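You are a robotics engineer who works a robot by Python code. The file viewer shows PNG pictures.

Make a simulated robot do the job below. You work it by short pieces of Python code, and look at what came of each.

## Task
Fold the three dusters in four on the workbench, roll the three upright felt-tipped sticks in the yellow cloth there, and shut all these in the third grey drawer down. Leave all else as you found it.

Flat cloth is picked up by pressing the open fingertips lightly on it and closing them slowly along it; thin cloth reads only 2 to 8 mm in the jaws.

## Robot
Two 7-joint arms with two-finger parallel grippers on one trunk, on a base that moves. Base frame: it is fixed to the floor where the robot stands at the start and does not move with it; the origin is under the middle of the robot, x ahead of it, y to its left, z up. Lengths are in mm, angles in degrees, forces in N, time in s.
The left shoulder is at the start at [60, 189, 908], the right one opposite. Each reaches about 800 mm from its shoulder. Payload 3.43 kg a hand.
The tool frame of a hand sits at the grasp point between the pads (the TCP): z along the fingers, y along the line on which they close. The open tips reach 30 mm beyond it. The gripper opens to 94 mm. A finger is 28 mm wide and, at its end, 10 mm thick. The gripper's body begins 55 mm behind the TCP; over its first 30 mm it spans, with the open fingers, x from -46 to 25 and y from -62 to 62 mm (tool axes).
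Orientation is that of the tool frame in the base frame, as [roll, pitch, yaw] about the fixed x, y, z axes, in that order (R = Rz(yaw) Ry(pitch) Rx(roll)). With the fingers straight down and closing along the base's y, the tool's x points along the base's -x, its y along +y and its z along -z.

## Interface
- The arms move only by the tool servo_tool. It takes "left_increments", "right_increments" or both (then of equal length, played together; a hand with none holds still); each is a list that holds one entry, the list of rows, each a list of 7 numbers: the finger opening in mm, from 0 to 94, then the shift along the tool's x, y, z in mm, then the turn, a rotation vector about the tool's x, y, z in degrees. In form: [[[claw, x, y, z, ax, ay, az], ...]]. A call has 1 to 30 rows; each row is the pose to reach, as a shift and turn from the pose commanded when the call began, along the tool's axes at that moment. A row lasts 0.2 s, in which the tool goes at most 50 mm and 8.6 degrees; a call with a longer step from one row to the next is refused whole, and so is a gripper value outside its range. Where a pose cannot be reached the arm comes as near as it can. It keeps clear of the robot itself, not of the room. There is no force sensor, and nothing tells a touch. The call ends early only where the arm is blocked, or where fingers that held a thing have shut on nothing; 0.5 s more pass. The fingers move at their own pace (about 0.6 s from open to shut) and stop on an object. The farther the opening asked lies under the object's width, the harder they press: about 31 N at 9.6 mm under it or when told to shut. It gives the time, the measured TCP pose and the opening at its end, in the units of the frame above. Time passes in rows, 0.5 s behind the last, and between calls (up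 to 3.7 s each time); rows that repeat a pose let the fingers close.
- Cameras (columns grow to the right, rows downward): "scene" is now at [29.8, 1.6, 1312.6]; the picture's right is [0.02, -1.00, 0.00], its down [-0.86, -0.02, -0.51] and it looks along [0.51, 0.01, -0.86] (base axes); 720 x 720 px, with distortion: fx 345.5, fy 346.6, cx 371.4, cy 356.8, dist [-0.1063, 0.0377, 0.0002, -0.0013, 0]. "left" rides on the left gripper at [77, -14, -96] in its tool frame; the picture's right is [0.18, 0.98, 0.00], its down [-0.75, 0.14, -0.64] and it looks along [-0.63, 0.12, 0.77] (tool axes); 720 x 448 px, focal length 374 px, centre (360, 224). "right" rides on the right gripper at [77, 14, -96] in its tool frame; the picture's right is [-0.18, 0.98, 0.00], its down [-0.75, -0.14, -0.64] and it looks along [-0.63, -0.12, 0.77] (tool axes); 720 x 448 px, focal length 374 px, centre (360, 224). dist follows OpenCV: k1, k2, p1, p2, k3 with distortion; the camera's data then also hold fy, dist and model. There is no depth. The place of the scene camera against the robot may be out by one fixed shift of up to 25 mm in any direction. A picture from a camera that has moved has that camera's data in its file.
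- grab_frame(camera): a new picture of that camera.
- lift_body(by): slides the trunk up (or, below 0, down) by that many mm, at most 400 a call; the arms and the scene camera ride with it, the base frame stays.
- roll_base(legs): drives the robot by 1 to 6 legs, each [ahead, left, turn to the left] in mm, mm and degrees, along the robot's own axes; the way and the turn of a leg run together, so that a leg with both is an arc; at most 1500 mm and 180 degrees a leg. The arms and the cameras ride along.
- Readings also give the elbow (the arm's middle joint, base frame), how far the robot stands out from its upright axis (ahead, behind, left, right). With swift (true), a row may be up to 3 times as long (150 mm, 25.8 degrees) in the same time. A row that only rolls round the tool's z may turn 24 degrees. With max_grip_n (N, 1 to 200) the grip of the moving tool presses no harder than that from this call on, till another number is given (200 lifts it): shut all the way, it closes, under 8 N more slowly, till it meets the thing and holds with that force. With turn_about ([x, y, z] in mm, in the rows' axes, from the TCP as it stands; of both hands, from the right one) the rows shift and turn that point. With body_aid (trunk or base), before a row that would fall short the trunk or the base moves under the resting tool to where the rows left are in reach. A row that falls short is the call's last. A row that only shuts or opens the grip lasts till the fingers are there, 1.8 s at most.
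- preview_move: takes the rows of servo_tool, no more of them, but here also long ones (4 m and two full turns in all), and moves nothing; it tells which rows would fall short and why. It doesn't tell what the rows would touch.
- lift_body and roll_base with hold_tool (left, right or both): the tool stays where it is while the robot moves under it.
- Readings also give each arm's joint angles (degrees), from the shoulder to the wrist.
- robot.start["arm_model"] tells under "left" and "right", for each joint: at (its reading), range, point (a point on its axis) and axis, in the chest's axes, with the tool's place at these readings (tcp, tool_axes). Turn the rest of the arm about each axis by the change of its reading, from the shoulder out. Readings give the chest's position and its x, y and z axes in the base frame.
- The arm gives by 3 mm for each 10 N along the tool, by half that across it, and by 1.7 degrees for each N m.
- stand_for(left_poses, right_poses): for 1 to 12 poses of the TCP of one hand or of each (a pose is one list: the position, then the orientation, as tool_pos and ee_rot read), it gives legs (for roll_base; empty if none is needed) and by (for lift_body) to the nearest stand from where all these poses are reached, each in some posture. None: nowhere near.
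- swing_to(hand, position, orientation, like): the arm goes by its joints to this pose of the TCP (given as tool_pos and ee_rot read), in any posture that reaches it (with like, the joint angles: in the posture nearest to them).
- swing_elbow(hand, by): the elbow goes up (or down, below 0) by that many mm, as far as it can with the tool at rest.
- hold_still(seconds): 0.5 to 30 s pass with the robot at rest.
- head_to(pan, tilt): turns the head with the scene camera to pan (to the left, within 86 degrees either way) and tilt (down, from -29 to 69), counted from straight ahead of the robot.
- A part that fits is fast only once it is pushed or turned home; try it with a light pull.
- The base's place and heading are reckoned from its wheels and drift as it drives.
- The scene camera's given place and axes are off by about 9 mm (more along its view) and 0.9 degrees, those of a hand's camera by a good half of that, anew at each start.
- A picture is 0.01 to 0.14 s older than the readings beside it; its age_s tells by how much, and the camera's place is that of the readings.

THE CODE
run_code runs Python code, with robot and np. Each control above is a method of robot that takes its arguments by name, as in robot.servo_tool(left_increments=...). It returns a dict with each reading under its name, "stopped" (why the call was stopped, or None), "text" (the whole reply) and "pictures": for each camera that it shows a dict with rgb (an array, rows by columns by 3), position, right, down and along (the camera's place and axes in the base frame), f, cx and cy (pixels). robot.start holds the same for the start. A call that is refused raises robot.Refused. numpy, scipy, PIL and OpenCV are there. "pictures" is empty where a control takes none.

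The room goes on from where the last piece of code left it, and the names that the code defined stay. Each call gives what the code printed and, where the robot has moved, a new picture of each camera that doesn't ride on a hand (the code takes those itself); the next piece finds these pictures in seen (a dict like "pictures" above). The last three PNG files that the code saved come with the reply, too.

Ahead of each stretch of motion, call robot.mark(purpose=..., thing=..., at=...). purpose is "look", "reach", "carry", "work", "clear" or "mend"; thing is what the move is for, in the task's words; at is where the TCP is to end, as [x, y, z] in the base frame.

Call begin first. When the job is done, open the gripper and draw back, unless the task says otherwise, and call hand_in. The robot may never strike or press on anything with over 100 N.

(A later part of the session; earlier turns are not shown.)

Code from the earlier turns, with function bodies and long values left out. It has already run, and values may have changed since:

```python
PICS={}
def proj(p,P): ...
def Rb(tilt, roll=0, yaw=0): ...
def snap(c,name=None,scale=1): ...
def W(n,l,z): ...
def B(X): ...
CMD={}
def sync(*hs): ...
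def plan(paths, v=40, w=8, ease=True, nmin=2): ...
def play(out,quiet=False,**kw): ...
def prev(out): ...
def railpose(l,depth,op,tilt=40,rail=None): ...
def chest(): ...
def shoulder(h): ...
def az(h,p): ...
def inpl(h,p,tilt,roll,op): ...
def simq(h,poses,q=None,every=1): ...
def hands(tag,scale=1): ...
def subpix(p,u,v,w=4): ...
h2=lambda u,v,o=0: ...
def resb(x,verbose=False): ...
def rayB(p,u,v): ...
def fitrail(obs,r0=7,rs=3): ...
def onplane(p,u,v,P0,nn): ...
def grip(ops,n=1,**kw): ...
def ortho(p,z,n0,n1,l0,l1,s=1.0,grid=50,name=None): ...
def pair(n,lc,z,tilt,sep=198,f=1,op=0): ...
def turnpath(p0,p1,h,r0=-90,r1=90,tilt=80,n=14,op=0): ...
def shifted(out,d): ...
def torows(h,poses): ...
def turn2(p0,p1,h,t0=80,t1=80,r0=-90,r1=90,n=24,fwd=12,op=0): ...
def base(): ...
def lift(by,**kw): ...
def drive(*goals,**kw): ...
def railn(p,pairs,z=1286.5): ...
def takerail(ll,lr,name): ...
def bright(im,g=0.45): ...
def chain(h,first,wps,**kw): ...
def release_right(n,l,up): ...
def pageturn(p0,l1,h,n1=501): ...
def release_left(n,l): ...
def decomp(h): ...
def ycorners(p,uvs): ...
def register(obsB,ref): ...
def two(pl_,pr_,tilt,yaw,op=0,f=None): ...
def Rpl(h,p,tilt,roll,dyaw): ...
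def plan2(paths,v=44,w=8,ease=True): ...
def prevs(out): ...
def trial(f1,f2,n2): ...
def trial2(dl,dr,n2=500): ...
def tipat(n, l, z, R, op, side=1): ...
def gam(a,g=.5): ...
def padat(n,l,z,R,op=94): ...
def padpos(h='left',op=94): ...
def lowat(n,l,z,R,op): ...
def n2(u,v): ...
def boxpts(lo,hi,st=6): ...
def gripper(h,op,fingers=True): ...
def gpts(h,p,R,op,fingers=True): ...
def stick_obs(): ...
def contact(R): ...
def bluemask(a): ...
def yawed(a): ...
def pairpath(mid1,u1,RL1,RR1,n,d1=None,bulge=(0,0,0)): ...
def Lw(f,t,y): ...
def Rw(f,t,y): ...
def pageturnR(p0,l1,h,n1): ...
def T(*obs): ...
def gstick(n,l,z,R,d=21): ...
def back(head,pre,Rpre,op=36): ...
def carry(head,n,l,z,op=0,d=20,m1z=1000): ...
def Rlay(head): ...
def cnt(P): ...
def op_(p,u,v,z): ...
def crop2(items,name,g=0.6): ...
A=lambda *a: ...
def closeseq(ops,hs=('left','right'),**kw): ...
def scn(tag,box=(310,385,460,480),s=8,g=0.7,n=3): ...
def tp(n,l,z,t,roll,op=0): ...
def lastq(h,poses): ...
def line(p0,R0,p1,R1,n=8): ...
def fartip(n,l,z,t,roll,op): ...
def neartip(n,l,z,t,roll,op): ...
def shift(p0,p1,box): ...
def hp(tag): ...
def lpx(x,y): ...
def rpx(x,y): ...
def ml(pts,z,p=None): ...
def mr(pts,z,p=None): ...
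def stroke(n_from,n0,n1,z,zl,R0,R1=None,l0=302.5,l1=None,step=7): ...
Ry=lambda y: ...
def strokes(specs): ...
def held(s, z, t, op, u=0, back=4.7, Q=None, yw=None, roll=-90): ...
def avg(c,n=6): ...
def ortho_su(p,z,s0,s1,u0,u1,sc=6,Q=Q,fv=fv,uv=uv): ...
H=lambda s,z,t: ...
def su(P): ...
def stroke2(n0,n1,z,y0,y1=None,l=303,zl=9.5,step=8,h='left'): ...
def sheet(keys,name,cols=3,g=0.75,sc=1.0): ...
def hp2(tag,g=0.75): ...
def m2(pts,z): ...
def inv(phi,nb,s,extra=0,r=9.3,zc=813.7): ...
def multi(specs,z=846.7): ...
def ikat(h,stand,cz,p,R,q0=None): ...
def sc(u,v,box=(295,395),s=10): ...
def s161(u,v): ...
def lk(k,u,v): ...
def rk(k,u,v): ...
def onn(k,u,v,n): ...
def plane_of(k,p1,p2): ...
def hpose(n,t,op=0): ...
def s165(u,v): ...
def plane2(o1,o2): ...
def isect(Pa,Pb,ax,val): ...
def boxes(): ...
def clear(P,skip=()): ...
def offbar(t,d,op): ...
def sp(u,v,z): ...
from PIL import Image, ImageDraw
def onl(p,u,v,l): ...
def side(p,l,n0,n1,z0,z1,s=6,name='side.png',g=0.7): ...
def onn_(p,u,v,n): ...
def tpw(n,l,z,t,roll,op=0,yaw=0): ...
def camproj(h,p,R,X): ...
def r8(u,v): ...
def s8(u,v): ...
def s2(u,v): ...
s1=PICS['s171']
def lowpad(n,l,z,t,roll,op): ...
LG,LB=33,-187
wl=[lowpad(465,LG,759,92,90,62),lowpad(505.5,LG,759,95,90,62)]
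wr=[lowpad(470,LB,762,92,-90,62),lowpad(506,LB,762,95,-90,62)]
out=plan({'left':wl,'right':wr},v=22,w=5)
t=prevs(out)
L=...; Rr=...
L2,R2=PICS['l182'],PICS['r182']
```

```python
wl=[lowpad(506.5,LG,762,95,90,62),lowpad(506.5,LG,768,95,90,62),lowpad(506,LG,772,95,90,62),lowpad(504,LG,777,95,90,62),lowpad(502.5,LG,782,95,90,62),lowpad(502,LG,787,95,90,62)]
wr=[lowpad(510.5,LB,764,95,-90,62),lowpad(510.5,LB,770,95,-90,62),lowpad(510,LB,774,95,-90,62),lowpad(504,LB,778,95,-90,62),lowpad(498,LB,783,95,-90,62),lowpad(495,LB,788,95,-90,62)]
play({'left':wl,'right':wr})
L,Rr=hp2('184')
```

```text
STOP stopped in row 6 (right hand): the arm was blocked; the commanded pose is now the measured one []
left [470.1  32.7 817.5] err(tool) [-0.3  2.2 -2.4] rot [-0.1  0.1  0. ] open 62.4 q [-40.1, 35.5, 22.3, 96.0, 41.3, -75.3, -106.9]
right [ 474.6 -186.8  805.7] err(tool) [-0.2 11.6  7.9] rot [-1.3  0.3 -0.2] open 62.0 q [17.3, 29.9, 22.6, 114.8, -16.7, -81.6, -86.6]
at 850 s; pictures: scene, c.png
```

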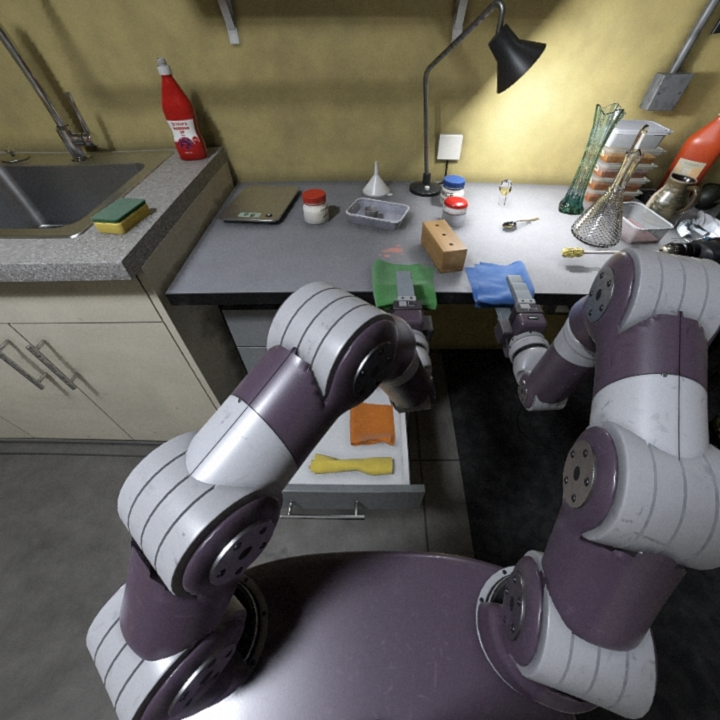

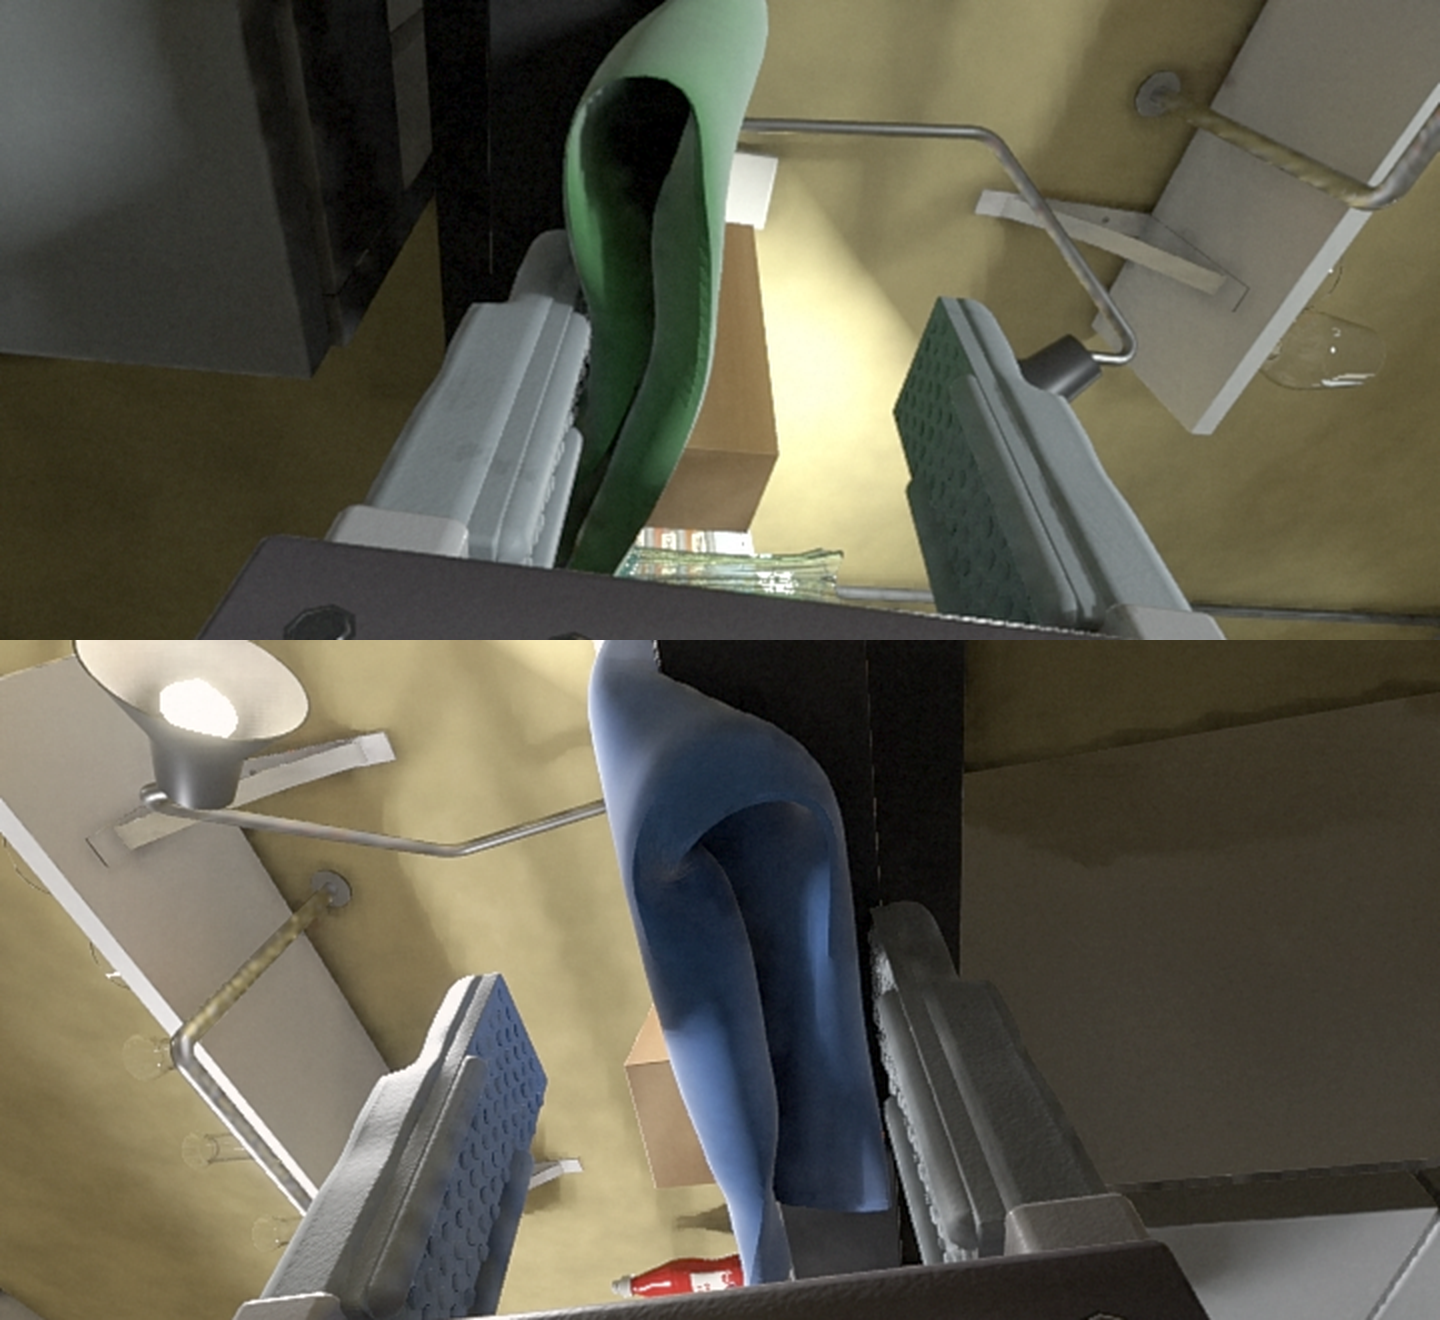

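```python
sync('right'); sync('left')
print(CMD['right'][0],CMD['left'][0])
robot.mark(purpose='mend',thing='the blue duster',at=W(470,LB,792).tolist())
play({'right':[lowpad(505,LB,768,95,-90,62),lowpad(503,LB,763,95,-90,62),lowpad(498,LB,763,95,-90,62)]})
L,Rr=hp2('185')
```

```text
[ 474.6 -186.8  805.7] [470.1  32.7 817.5]
rows 3 t 851.6
right [ 469.8 -186.2  789.6] err(tool) [-0.8  2.   0.9] rot [-0.2 -0.3  0. ] open 62.0 q [17.9, 32.5, 24.4, 113.5, -17.8, -85.8, -87.1]
at 852 s; pictures: scene, c.png
```

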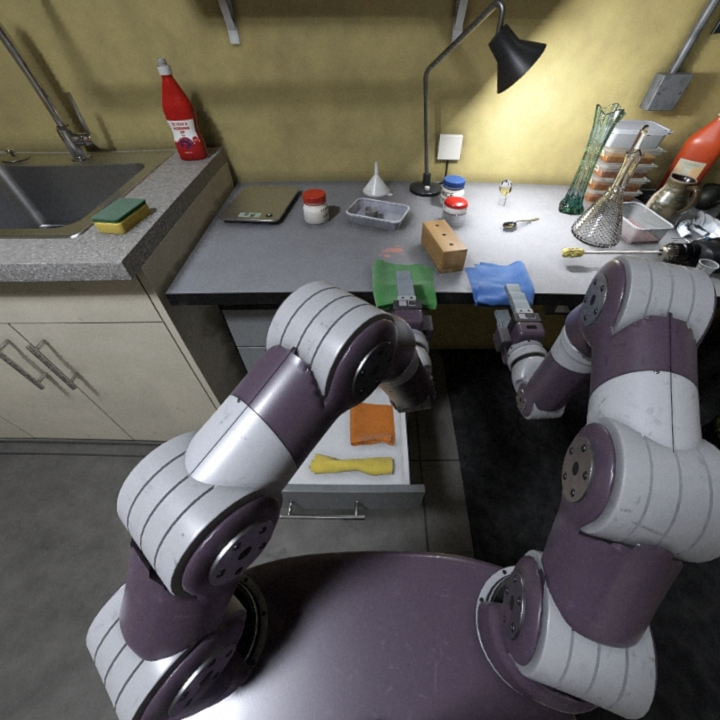

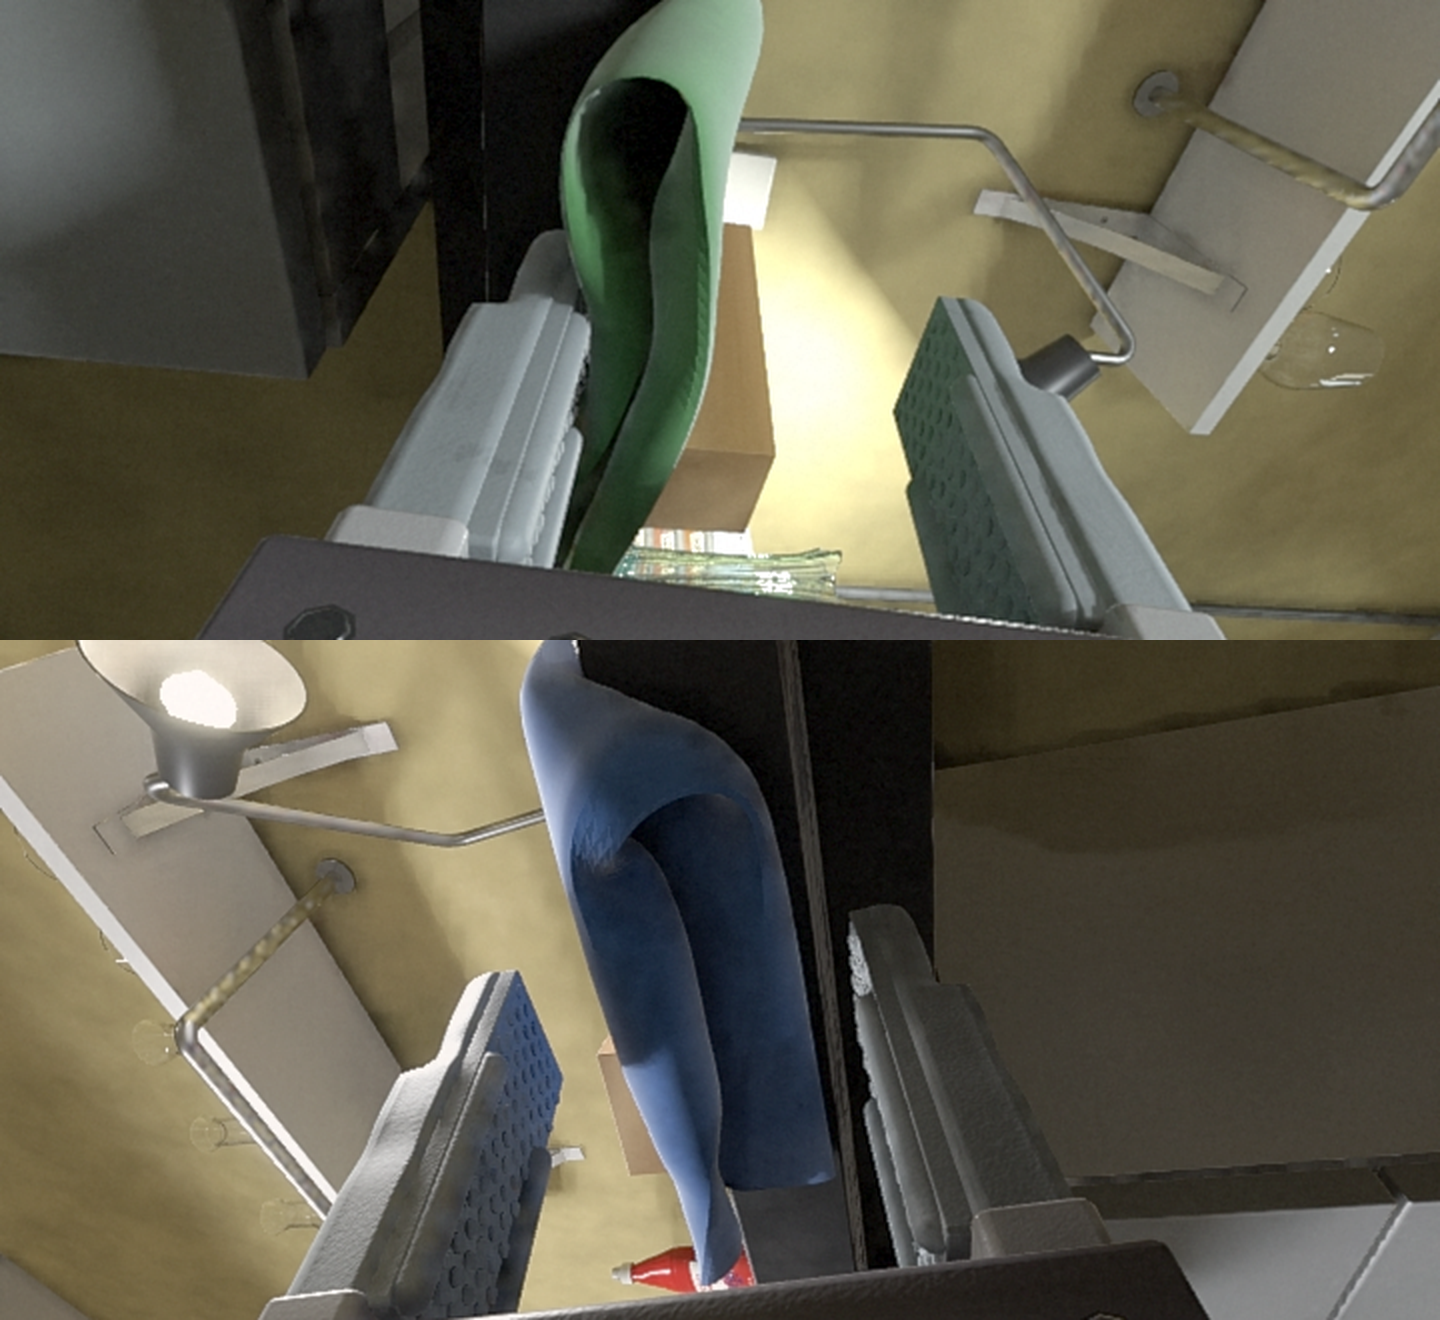

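```python
robot.mark(purpose='reach',thing='the green duster',at=W(474,LG,811).tolist())
Rg=Rb(92,90)
rows=[(A(470.5,LG,816),Rb(94,90),46.),(A(471.5,LG,814),Rb(93,90),30.),(A(473,LG,812),Rg,14.),(A(474,LG,811),Rg,0.),(A(474,LG,811),Rg,0.)]
play({'left':rows})
L=snap('left'); crop2([(L,(200,0,520,340),3)],'c2.png',g=0.8)
R5=PICS['r185']; R4=PICS['r184']
for n in (512,525,540,555):
    print(n,'apron',[onn_(R5,933/2,(v-640)/2,n).tolist() for v in (650,900)],[onn_(R2,u/2,(v-640)/2,n).tolist() for u,v in ((829,645),(849,900))])
print('tip 184',onl(R4,872/2,(907-640)/2,LB-14),'tip 185',onl(R5,850/2,(913-640)/2,LB-14))
for n in (500,505,510): print(n,'top edge',onn_(R5,580/2,(650-640)/2,n),onn_(R5,752/2,(1275-640)/2,n),onn_(R2,745/2,(1160-640)/2,n))
```

```text
rows 5 t 852.9
left [476.3  33.  810.1] err(tool) [ 0.  -1.   2.3] rot [0.2 0.2 0.3] open 6.4 q [-39.6, 35.8, 21.3, 95.5, 42.2, -71.0, -108.2]
512 apron [[512.0, -236.3, 744.1], [512.0, -192.3, 744.2]] [[512.0, -215.6, 752.9], [512.0, -148.0, 753.1]]
525 apron [[525.0, -233.2, 742.3], [525.0, -185.2, 742.5]] [[525.0, -212.9, 750.4], [525.0, -140.9, 750.7]]
540 apron [[540.0, -229.8, 740.3], [540.0, -176.9, 740.5]] [[540.0, -209.8, 747.5], [540.0, -132.8, 747.8]]
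555 apron [[555.0, -226.3, 738.3], [555.0, -168.6, 738.5]] [[555.0, -206.6, 744.6], [555.0, -124.6, 744.9]]
tip 184 [ 501.6 -201.   770.1] tip 185 [ 495.6 -201.   760.7]
500 top edge [ 500.  -248.   796.7] [500.  -87.1 796.7] [500.  -60.6 801. ]
505 top edge [ 505.  -247.2  798.1] [505.  -79.9 798.1] [505.  -55.4 801.2]
510 top edge [ 510.  -246.4  799.5] [510.  -72.7 799.5] [510.  -50.2 801.4]
at 853 s; pictures: scene, c2.png
```

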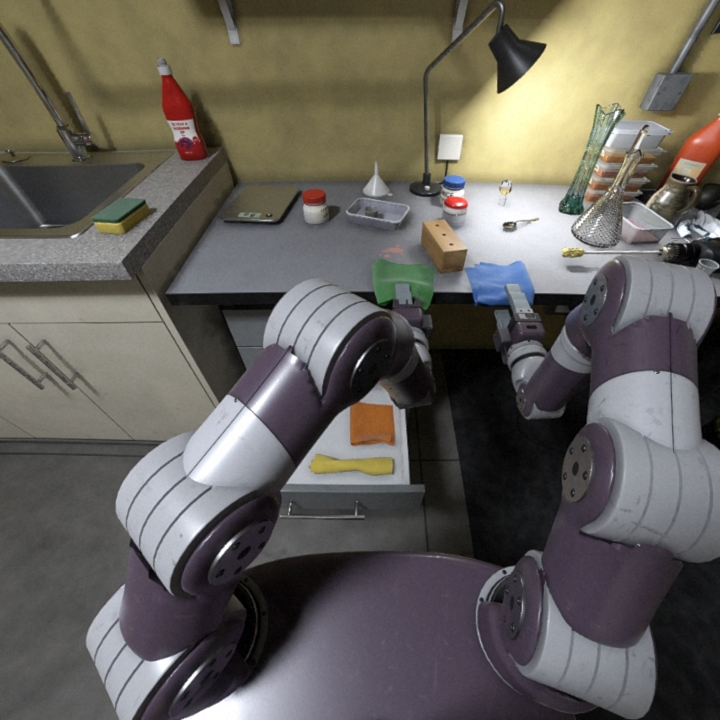

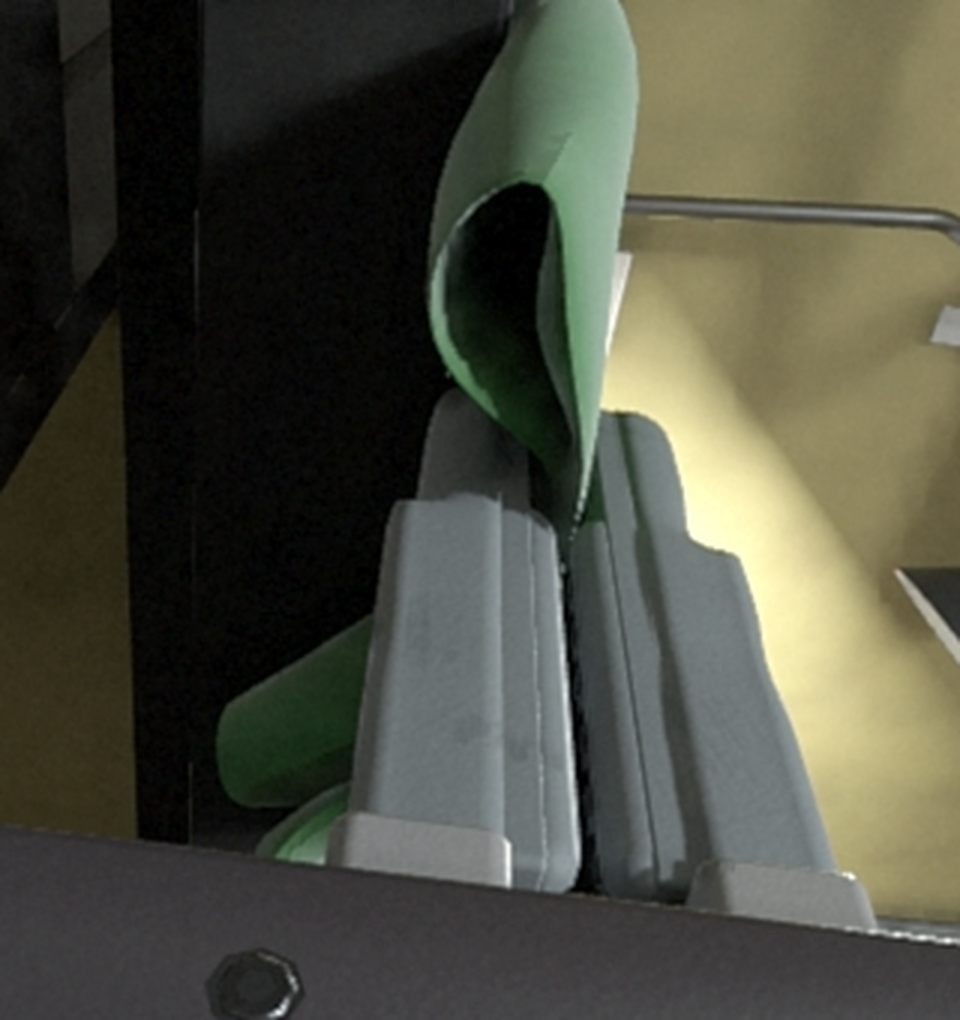

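```python
def uppad(n,l,z,t,roll,op):
    a=np.radians(t); zt=A(np.sin(a),0,-np.cos(a)); dn=A(-np.cos(a),0,-np.sin(a))
    return (A(n,l,z)-26.7*zt+op/2*dn,Rb(t,roll),float(op))
robot.mark(purpose='mend',thing='the blue duster',at=W(520,-181,768).tolist())
LB=-181
rows=[uppad(495,-185,823,92,-90,78),uppad(500,-183,823,89,-90,78),uppad(516,LB,823,88,-90,78),uppad(529,LB,821,88,-90,78),uppad(530,LB,814,88,-90,78),uppad(530,LB,809,88,-90,78)]
t=prevs({'right':rows}); print(t)
if t=='every row is in reach':
    play({'right':rows})
    Rr=snap('right'); Image.fromarray(gam(Rr['rgb'],0.7)).resize((1440,896),Image.LANCZOS).save('c.png')
```

```text
every row is in reach
rows 6 t 854.4
right [ 502.7 -180.3  769.6] err(tool) [-0.7  1.3  0.8] rot [-0.2 -0.3 -0.2] open 78.0 q [15.4, 35.2, 21.3, 108.6, -15.9, -73.6, -86.2]
at 854 s; pictures: scene, c.png
```

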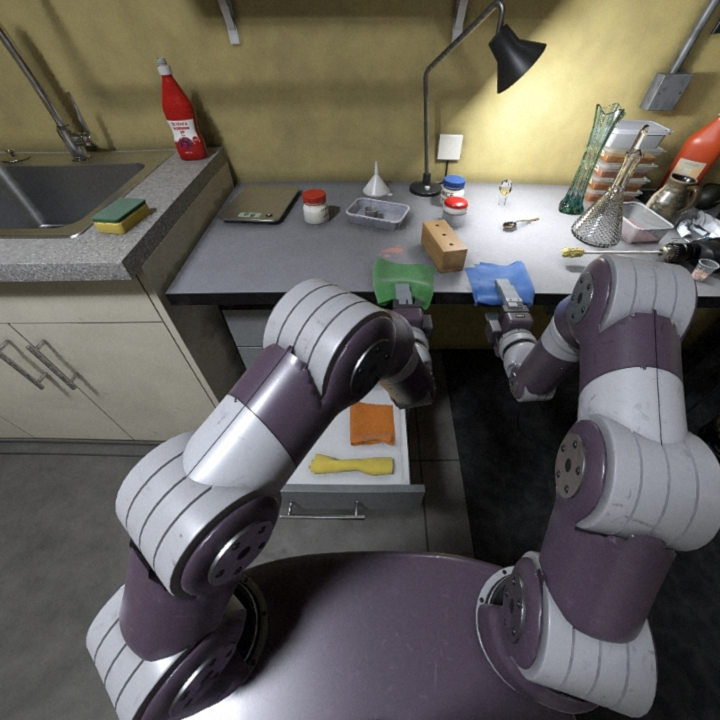

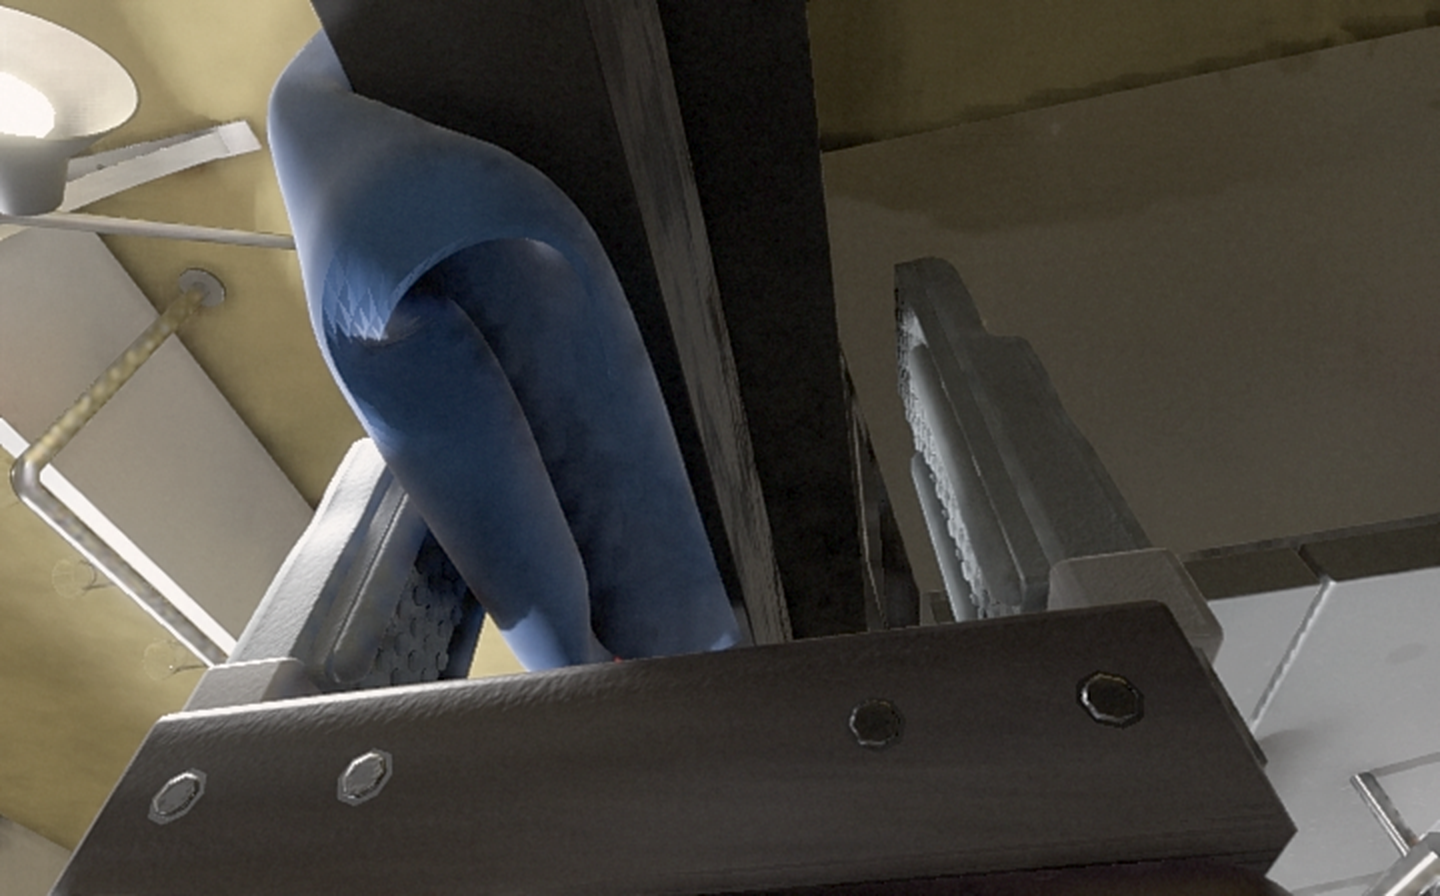

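```python
play({'right':[uppad(530,LB,805.5,88,-90,78)]*2})
Rr=snap('right'); PICS['r186']=Rr
print(onl(Rr,896/2,263/2,LB-14))
for n in (500,505,510,515): print(n,'face bottom',onn_(Rr,582/2,0,n),onn_(Rr,752/2,640/2,n),onn_(R2,812/2,(1030-640)/2,n),'top',onn_(Rr,310/2,0,n),onn_(R2,745/2,(1160-640)/2,n))
```

```text
rows 2 t 854.9
right [ 502.5 -180.1  766. ] err(tool) [-0.9  1.4  0.6] rot [-0.2 -0.3 -0.2] open 78.0 q [15.3, 35.7, 21.6, 108.4, -15.8, -74.0, -86.4]
[ 525.  -195.   725.9]
500 face bottom [ 500.  -247.9  764.3] [ 500.  -126.1  764.6] [ 500.  -112.4  770.5] top [ 500.  -253.5  792.9] [500.  -60.6 801. ]
505 face bottom [ 505.  -247.2  765. ] [ 505.  -119.   765.3] [ 505.  -108.6  770. ] top [ 505.  -253.1  795.1] [505.  -55.4 801.2]
510 face bottom [ 510.  -246.5  765.7] [ 510.  -111.8  766. ] [ 510.  -104.8  769.4] top [ 510.  -252.6  797.3] [510.  -50.2 801.4]
515 face bottom [ 515.  -245.7  766.4] [ 515.  -104.6  766.7] [ 515.  -100.9  768.9] top [ 515.  -252.2  799.5] [515.  -45.  801.7]
at 855 s; pictures: scene
```

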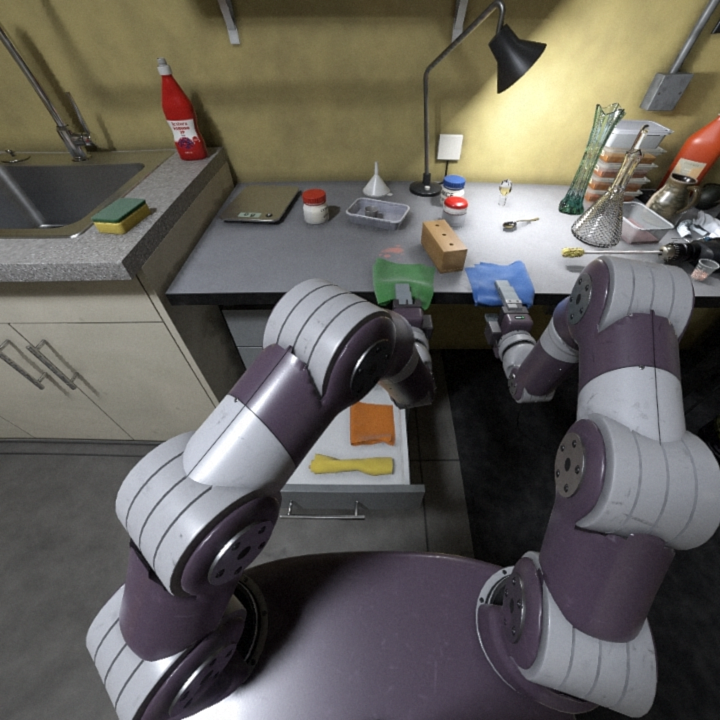

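```python
Image.fromarray(gam(Rr['rgb'],0.7)).resize((1440,896),Image.LANCZOS).save('c.png')
_=scn('186',box=(455,250,555,330),s=10,n=4)
```

```text
at 855 s; pictures: c.png, sc.png
```

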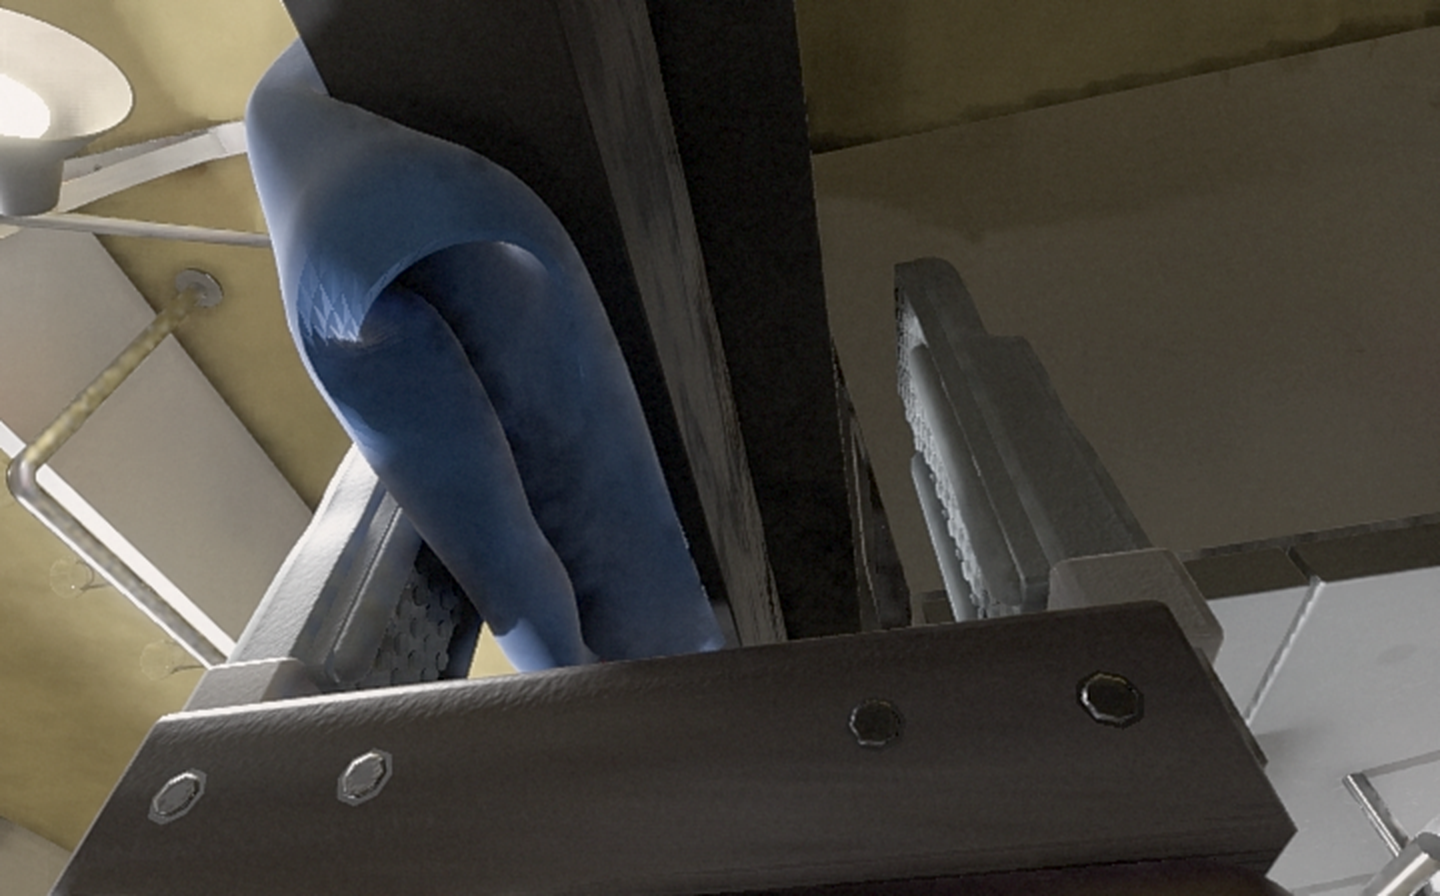

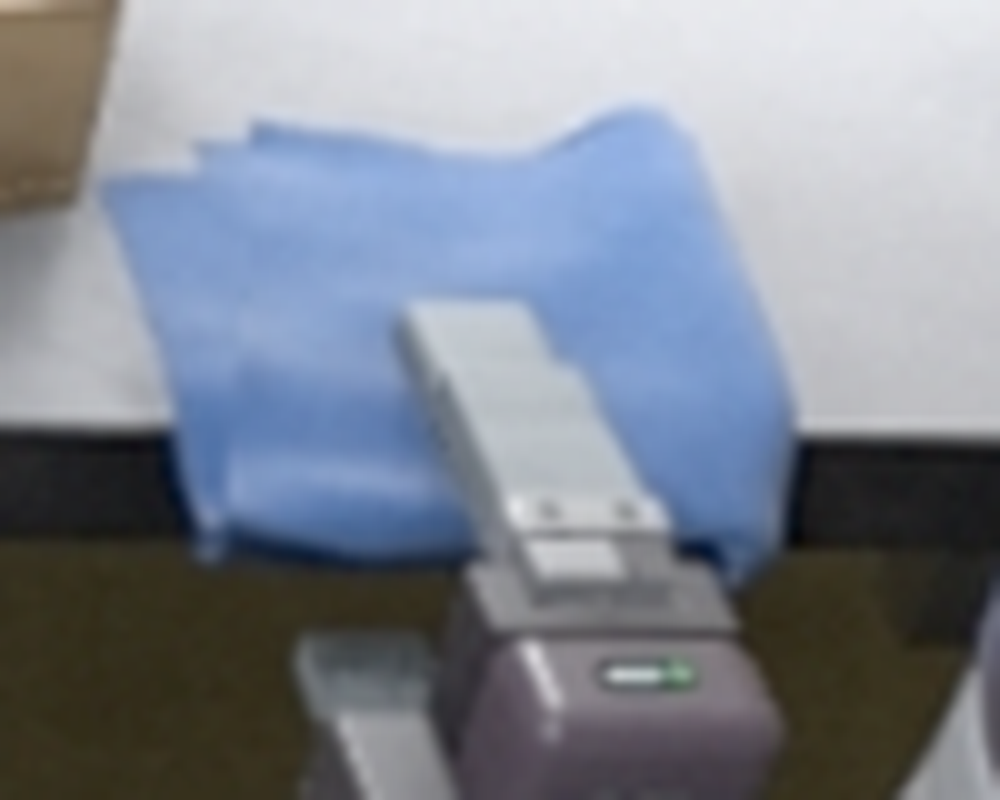

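```python
print(B(Rr['position']))
for n in (500,505,510,515,520): print(n,'face bottom',onn_(Rr,555/2,0,n),onn_(Rr,735/2,645/2,n),onn_(R2,812/2,(1030-640)/2,n),'top',onn_(Rr,282/2,0,n),onn_(Rr,328/2,92/2,n),onn_(R2,745/2,(1160-640)/2,n))
def endtip(p,h,sgn):
    pass
print('lower tip px', proj(Rr,W(*(CMD['right'][0]+CMD['right'][1]@A(14,39,26.7)))), 896/2,263/2)
print('upper pad in 185', onl(R5,515/2,(972-640)/2,-187-14), 'nominal', 789.6+31+2.3)
```

```text
[ 405.3 -261.8  751.1]
500 face bottom [ 500.  -248.5  767.2] [ 500.  -125.2  768.5] [ 500.  -112.4  770.5] top [ 500.  -254.1  795.8] [ 500.  -244.6  795.7] [500.  -60.6 801. ]
505 face bottom [ 505.  -247.8  768. ] [ 505.  -118.   769.4] [ 505.  -108.6  770. ] top [ 505.  -253.7  798.1] [ 505.  -243.7  798.1] [505.  -55.4 801.2]
510 face bottom [ 510.  -247.1  768.9] [ 510.  -110.8  770.3] [ 510.  -104.8  769.4] top [ 510.  -253.3  800.5] [ 510.  -242.8  800.5] [510.  -50.2 801.4]
515 face bottom [ 515.  -246.4  769.7] [ 515.  -103.6  771.2] [ 515.  -100.9  768.9] top [ 515.  -252.8  802.8] [ 515.  -241.9  802.8] [515.  -45.  801.7]
520 face bottom [ 520.  -245.7  770.6] [520.  -96.4 772.1] [520.  -97.1 768.3] top [ 520.  -252.4  805.2] [ 520.  -241.   805.2] [520.  -39.8 801.9]
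lower tip px [442.  129.3] 448.0 131.5
upper pad in 185 [ 490.2 -201.   822.6] nominal 822.9
at 855 s; pictures: none, as the robot has not moved
```

```python
play({'right':[uppad(530,LB,803,88,-90,78)]*2})
Rr=snap('right'); crop2([(Rr,(100,0,560,340),3)],'c2.png',g=0.7)
```

```text
rows 2 t 855.7
right [ 502.5 -179.9  764.7] err(tool) [-1.1  0.2  0.6] rot [-0.1 -0.3 -0.2] open 78.4 q [15.3, 36.0, 21.7, 108.1, -15.8, -74.4, -86.5]
at 856 s; pictures: scene, c2.png
```

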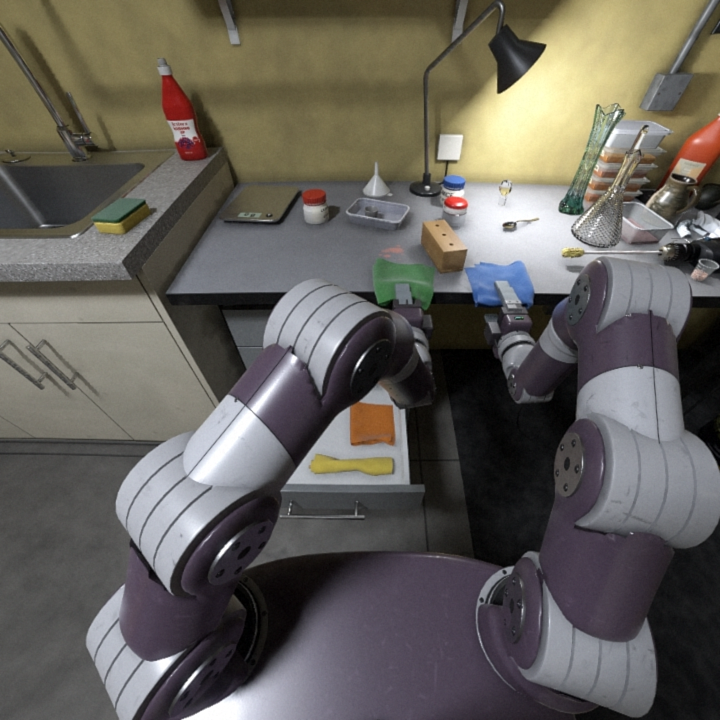

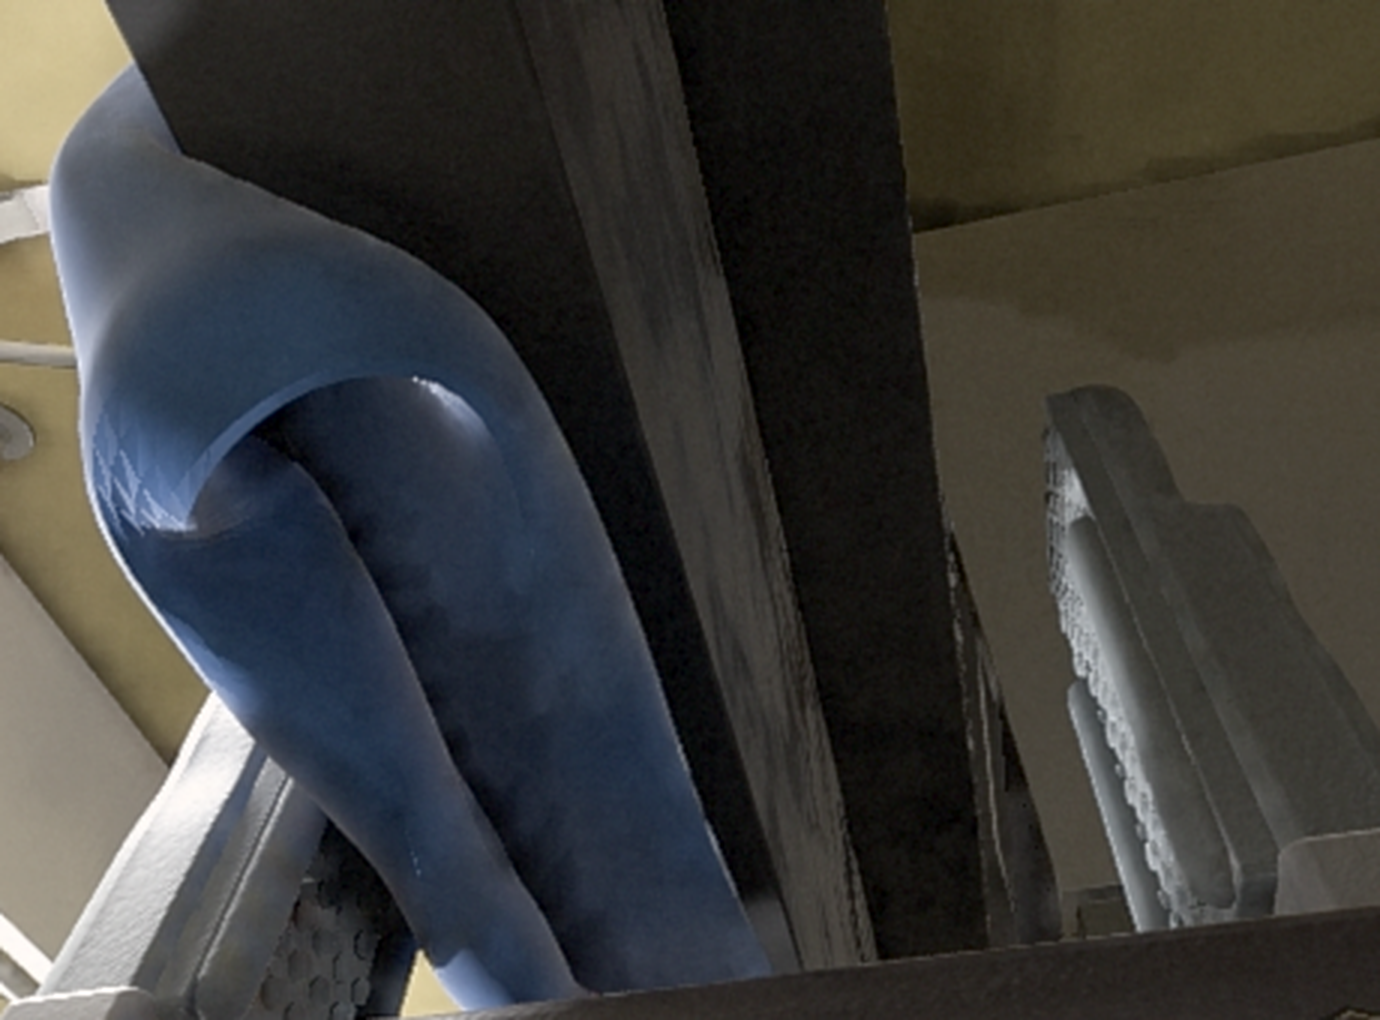

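```python
play({'right':[uppad(n,LB,803.3,88,-90,78) for n in (533,537.5,542,543)]})
Rr=snap('right'); PICS['r187']=Rr; crop2([(Rr,(100,0,560,340),3)],'c2.png',g=0.7)
_=scn('187',box=(455,250,555,330),s=10,n=4)
```

```text
rows 4 t 856.7
right [ 515.  -179.8  765.2] err(tool) [-1.2  0.1  0. ] rot [ 0.  -0.3 -0.2] open 78.4 q [14.7, 37.4, 20.8, 105.8, -15.3, -72.5, -86.1]
at 857 s; pictures: scene, c2.png, sc.png
```

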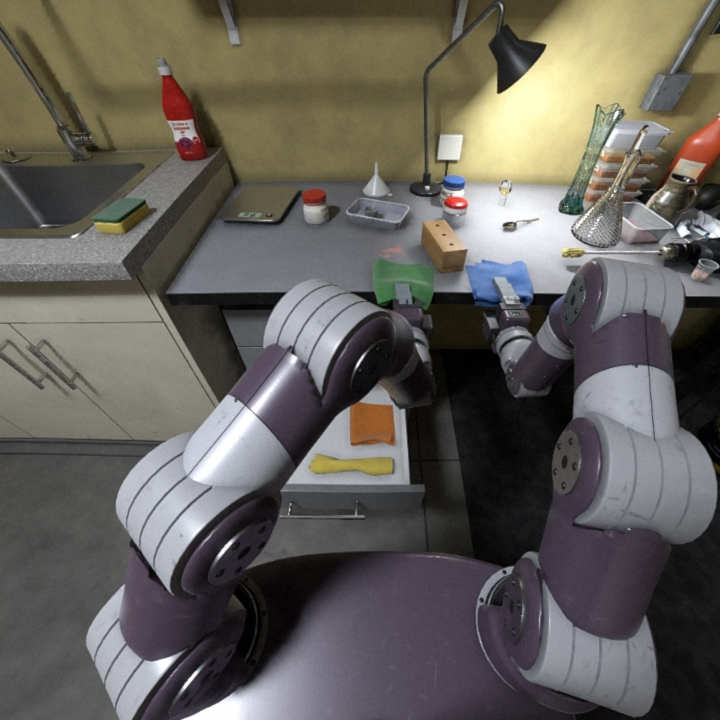

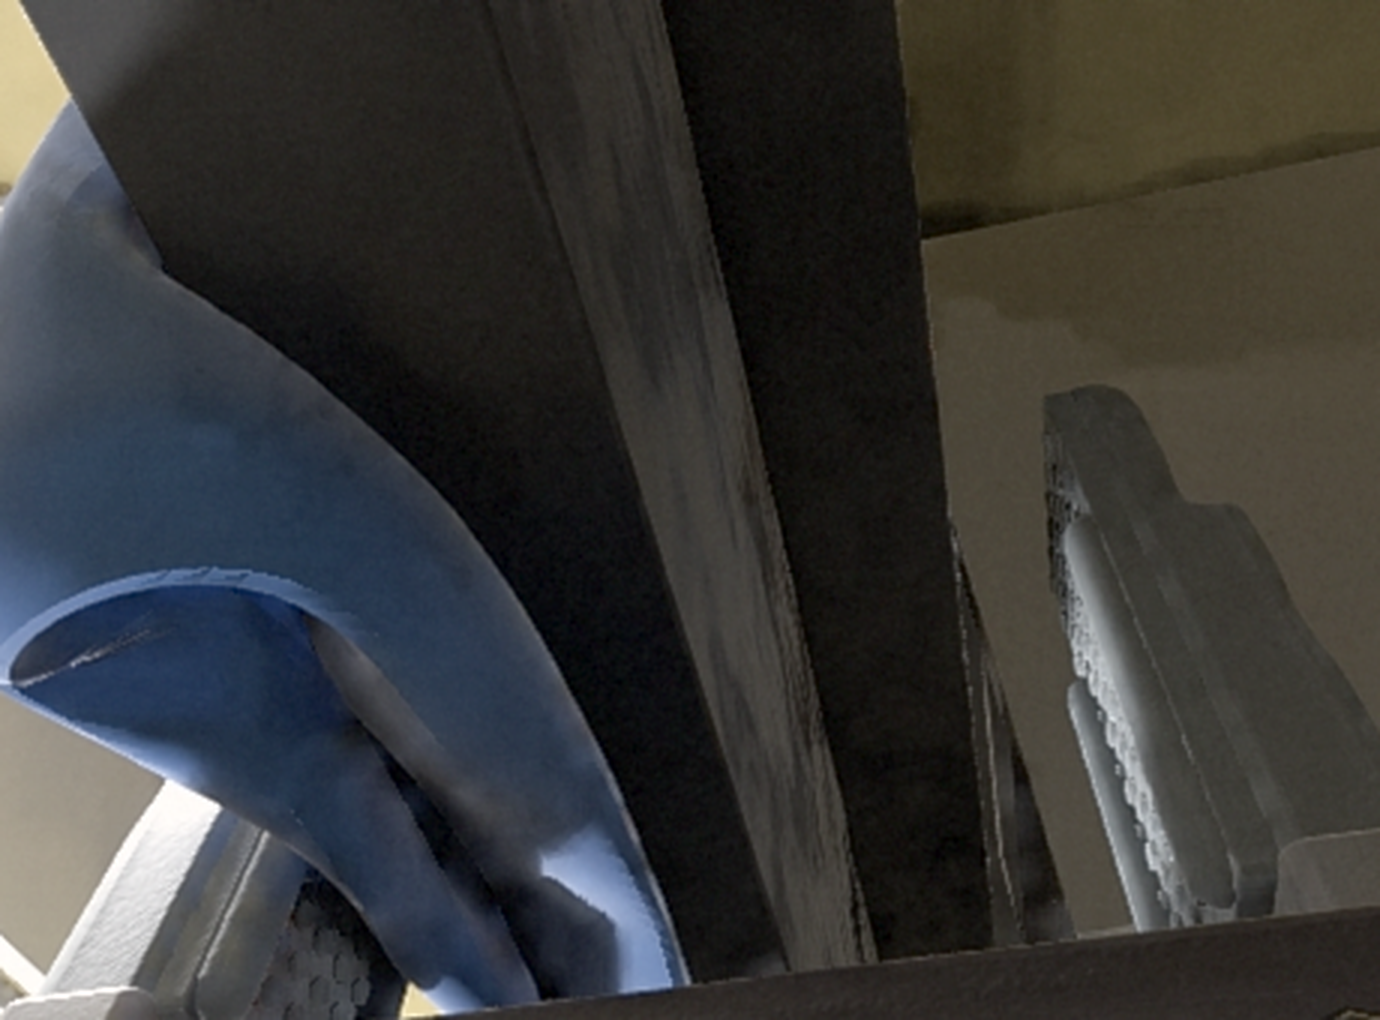

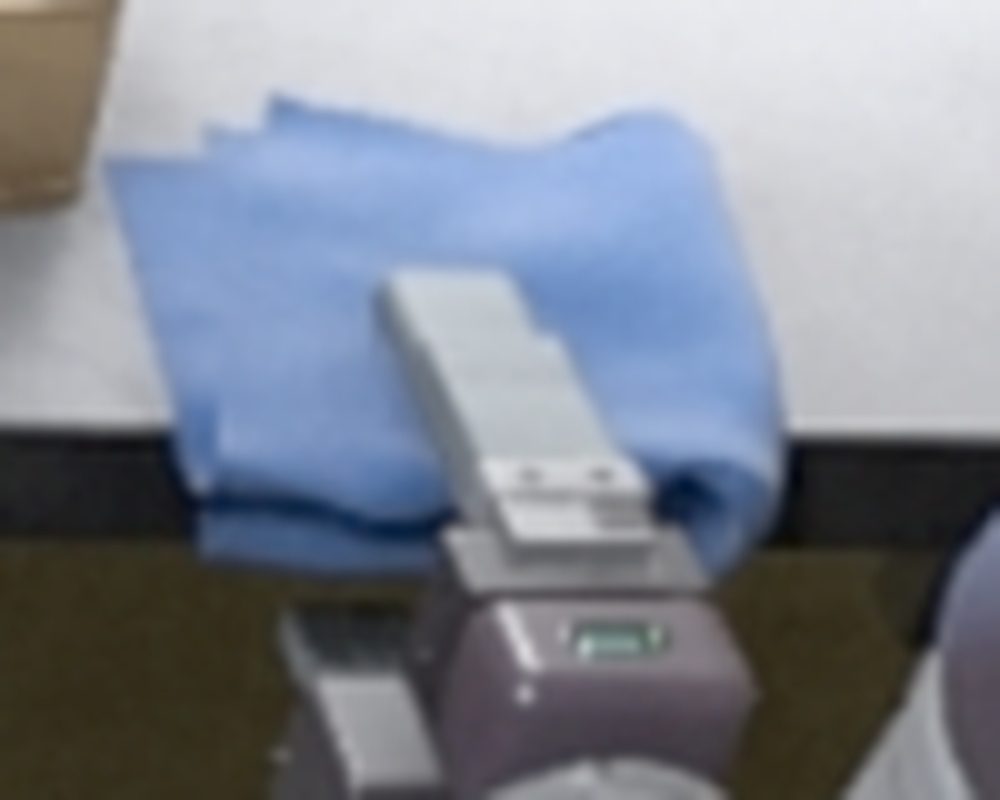

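```python
robot.mark(purpose='reach',thing='the blue duster',at=W(474,LB,808).tolist())
rows=[uppad(542,LB,815,88,-90,78),uppad(528,LB,823,88,-90,78),uppad(508,LB,825,90,-90,78),lowpad(501,LB,752,93,-90,74),lowpad(501,LB,760,94,-90,68)]
play({'right':rows})
Rr=snap('right'); PICS['r188']=Rr; crop2([(Rr,(200,0,520,340),3)],'c2.png',g=0.7)
_=scn('188',box=(455,250,555,330),s=10,n=4)
```

```text
rows 5 t 858.0
right [ 472.2 -180.   790.8] err(tool) [-1.   1.3  0.1] rot [-0.1 -0.2 -0.1] open 68.0 q [16.6, 31.3, 25.1, 113.2, -16.5, -84.1, -87.2]
at 858 s; pictures: scene, c2.png, sc.png
```

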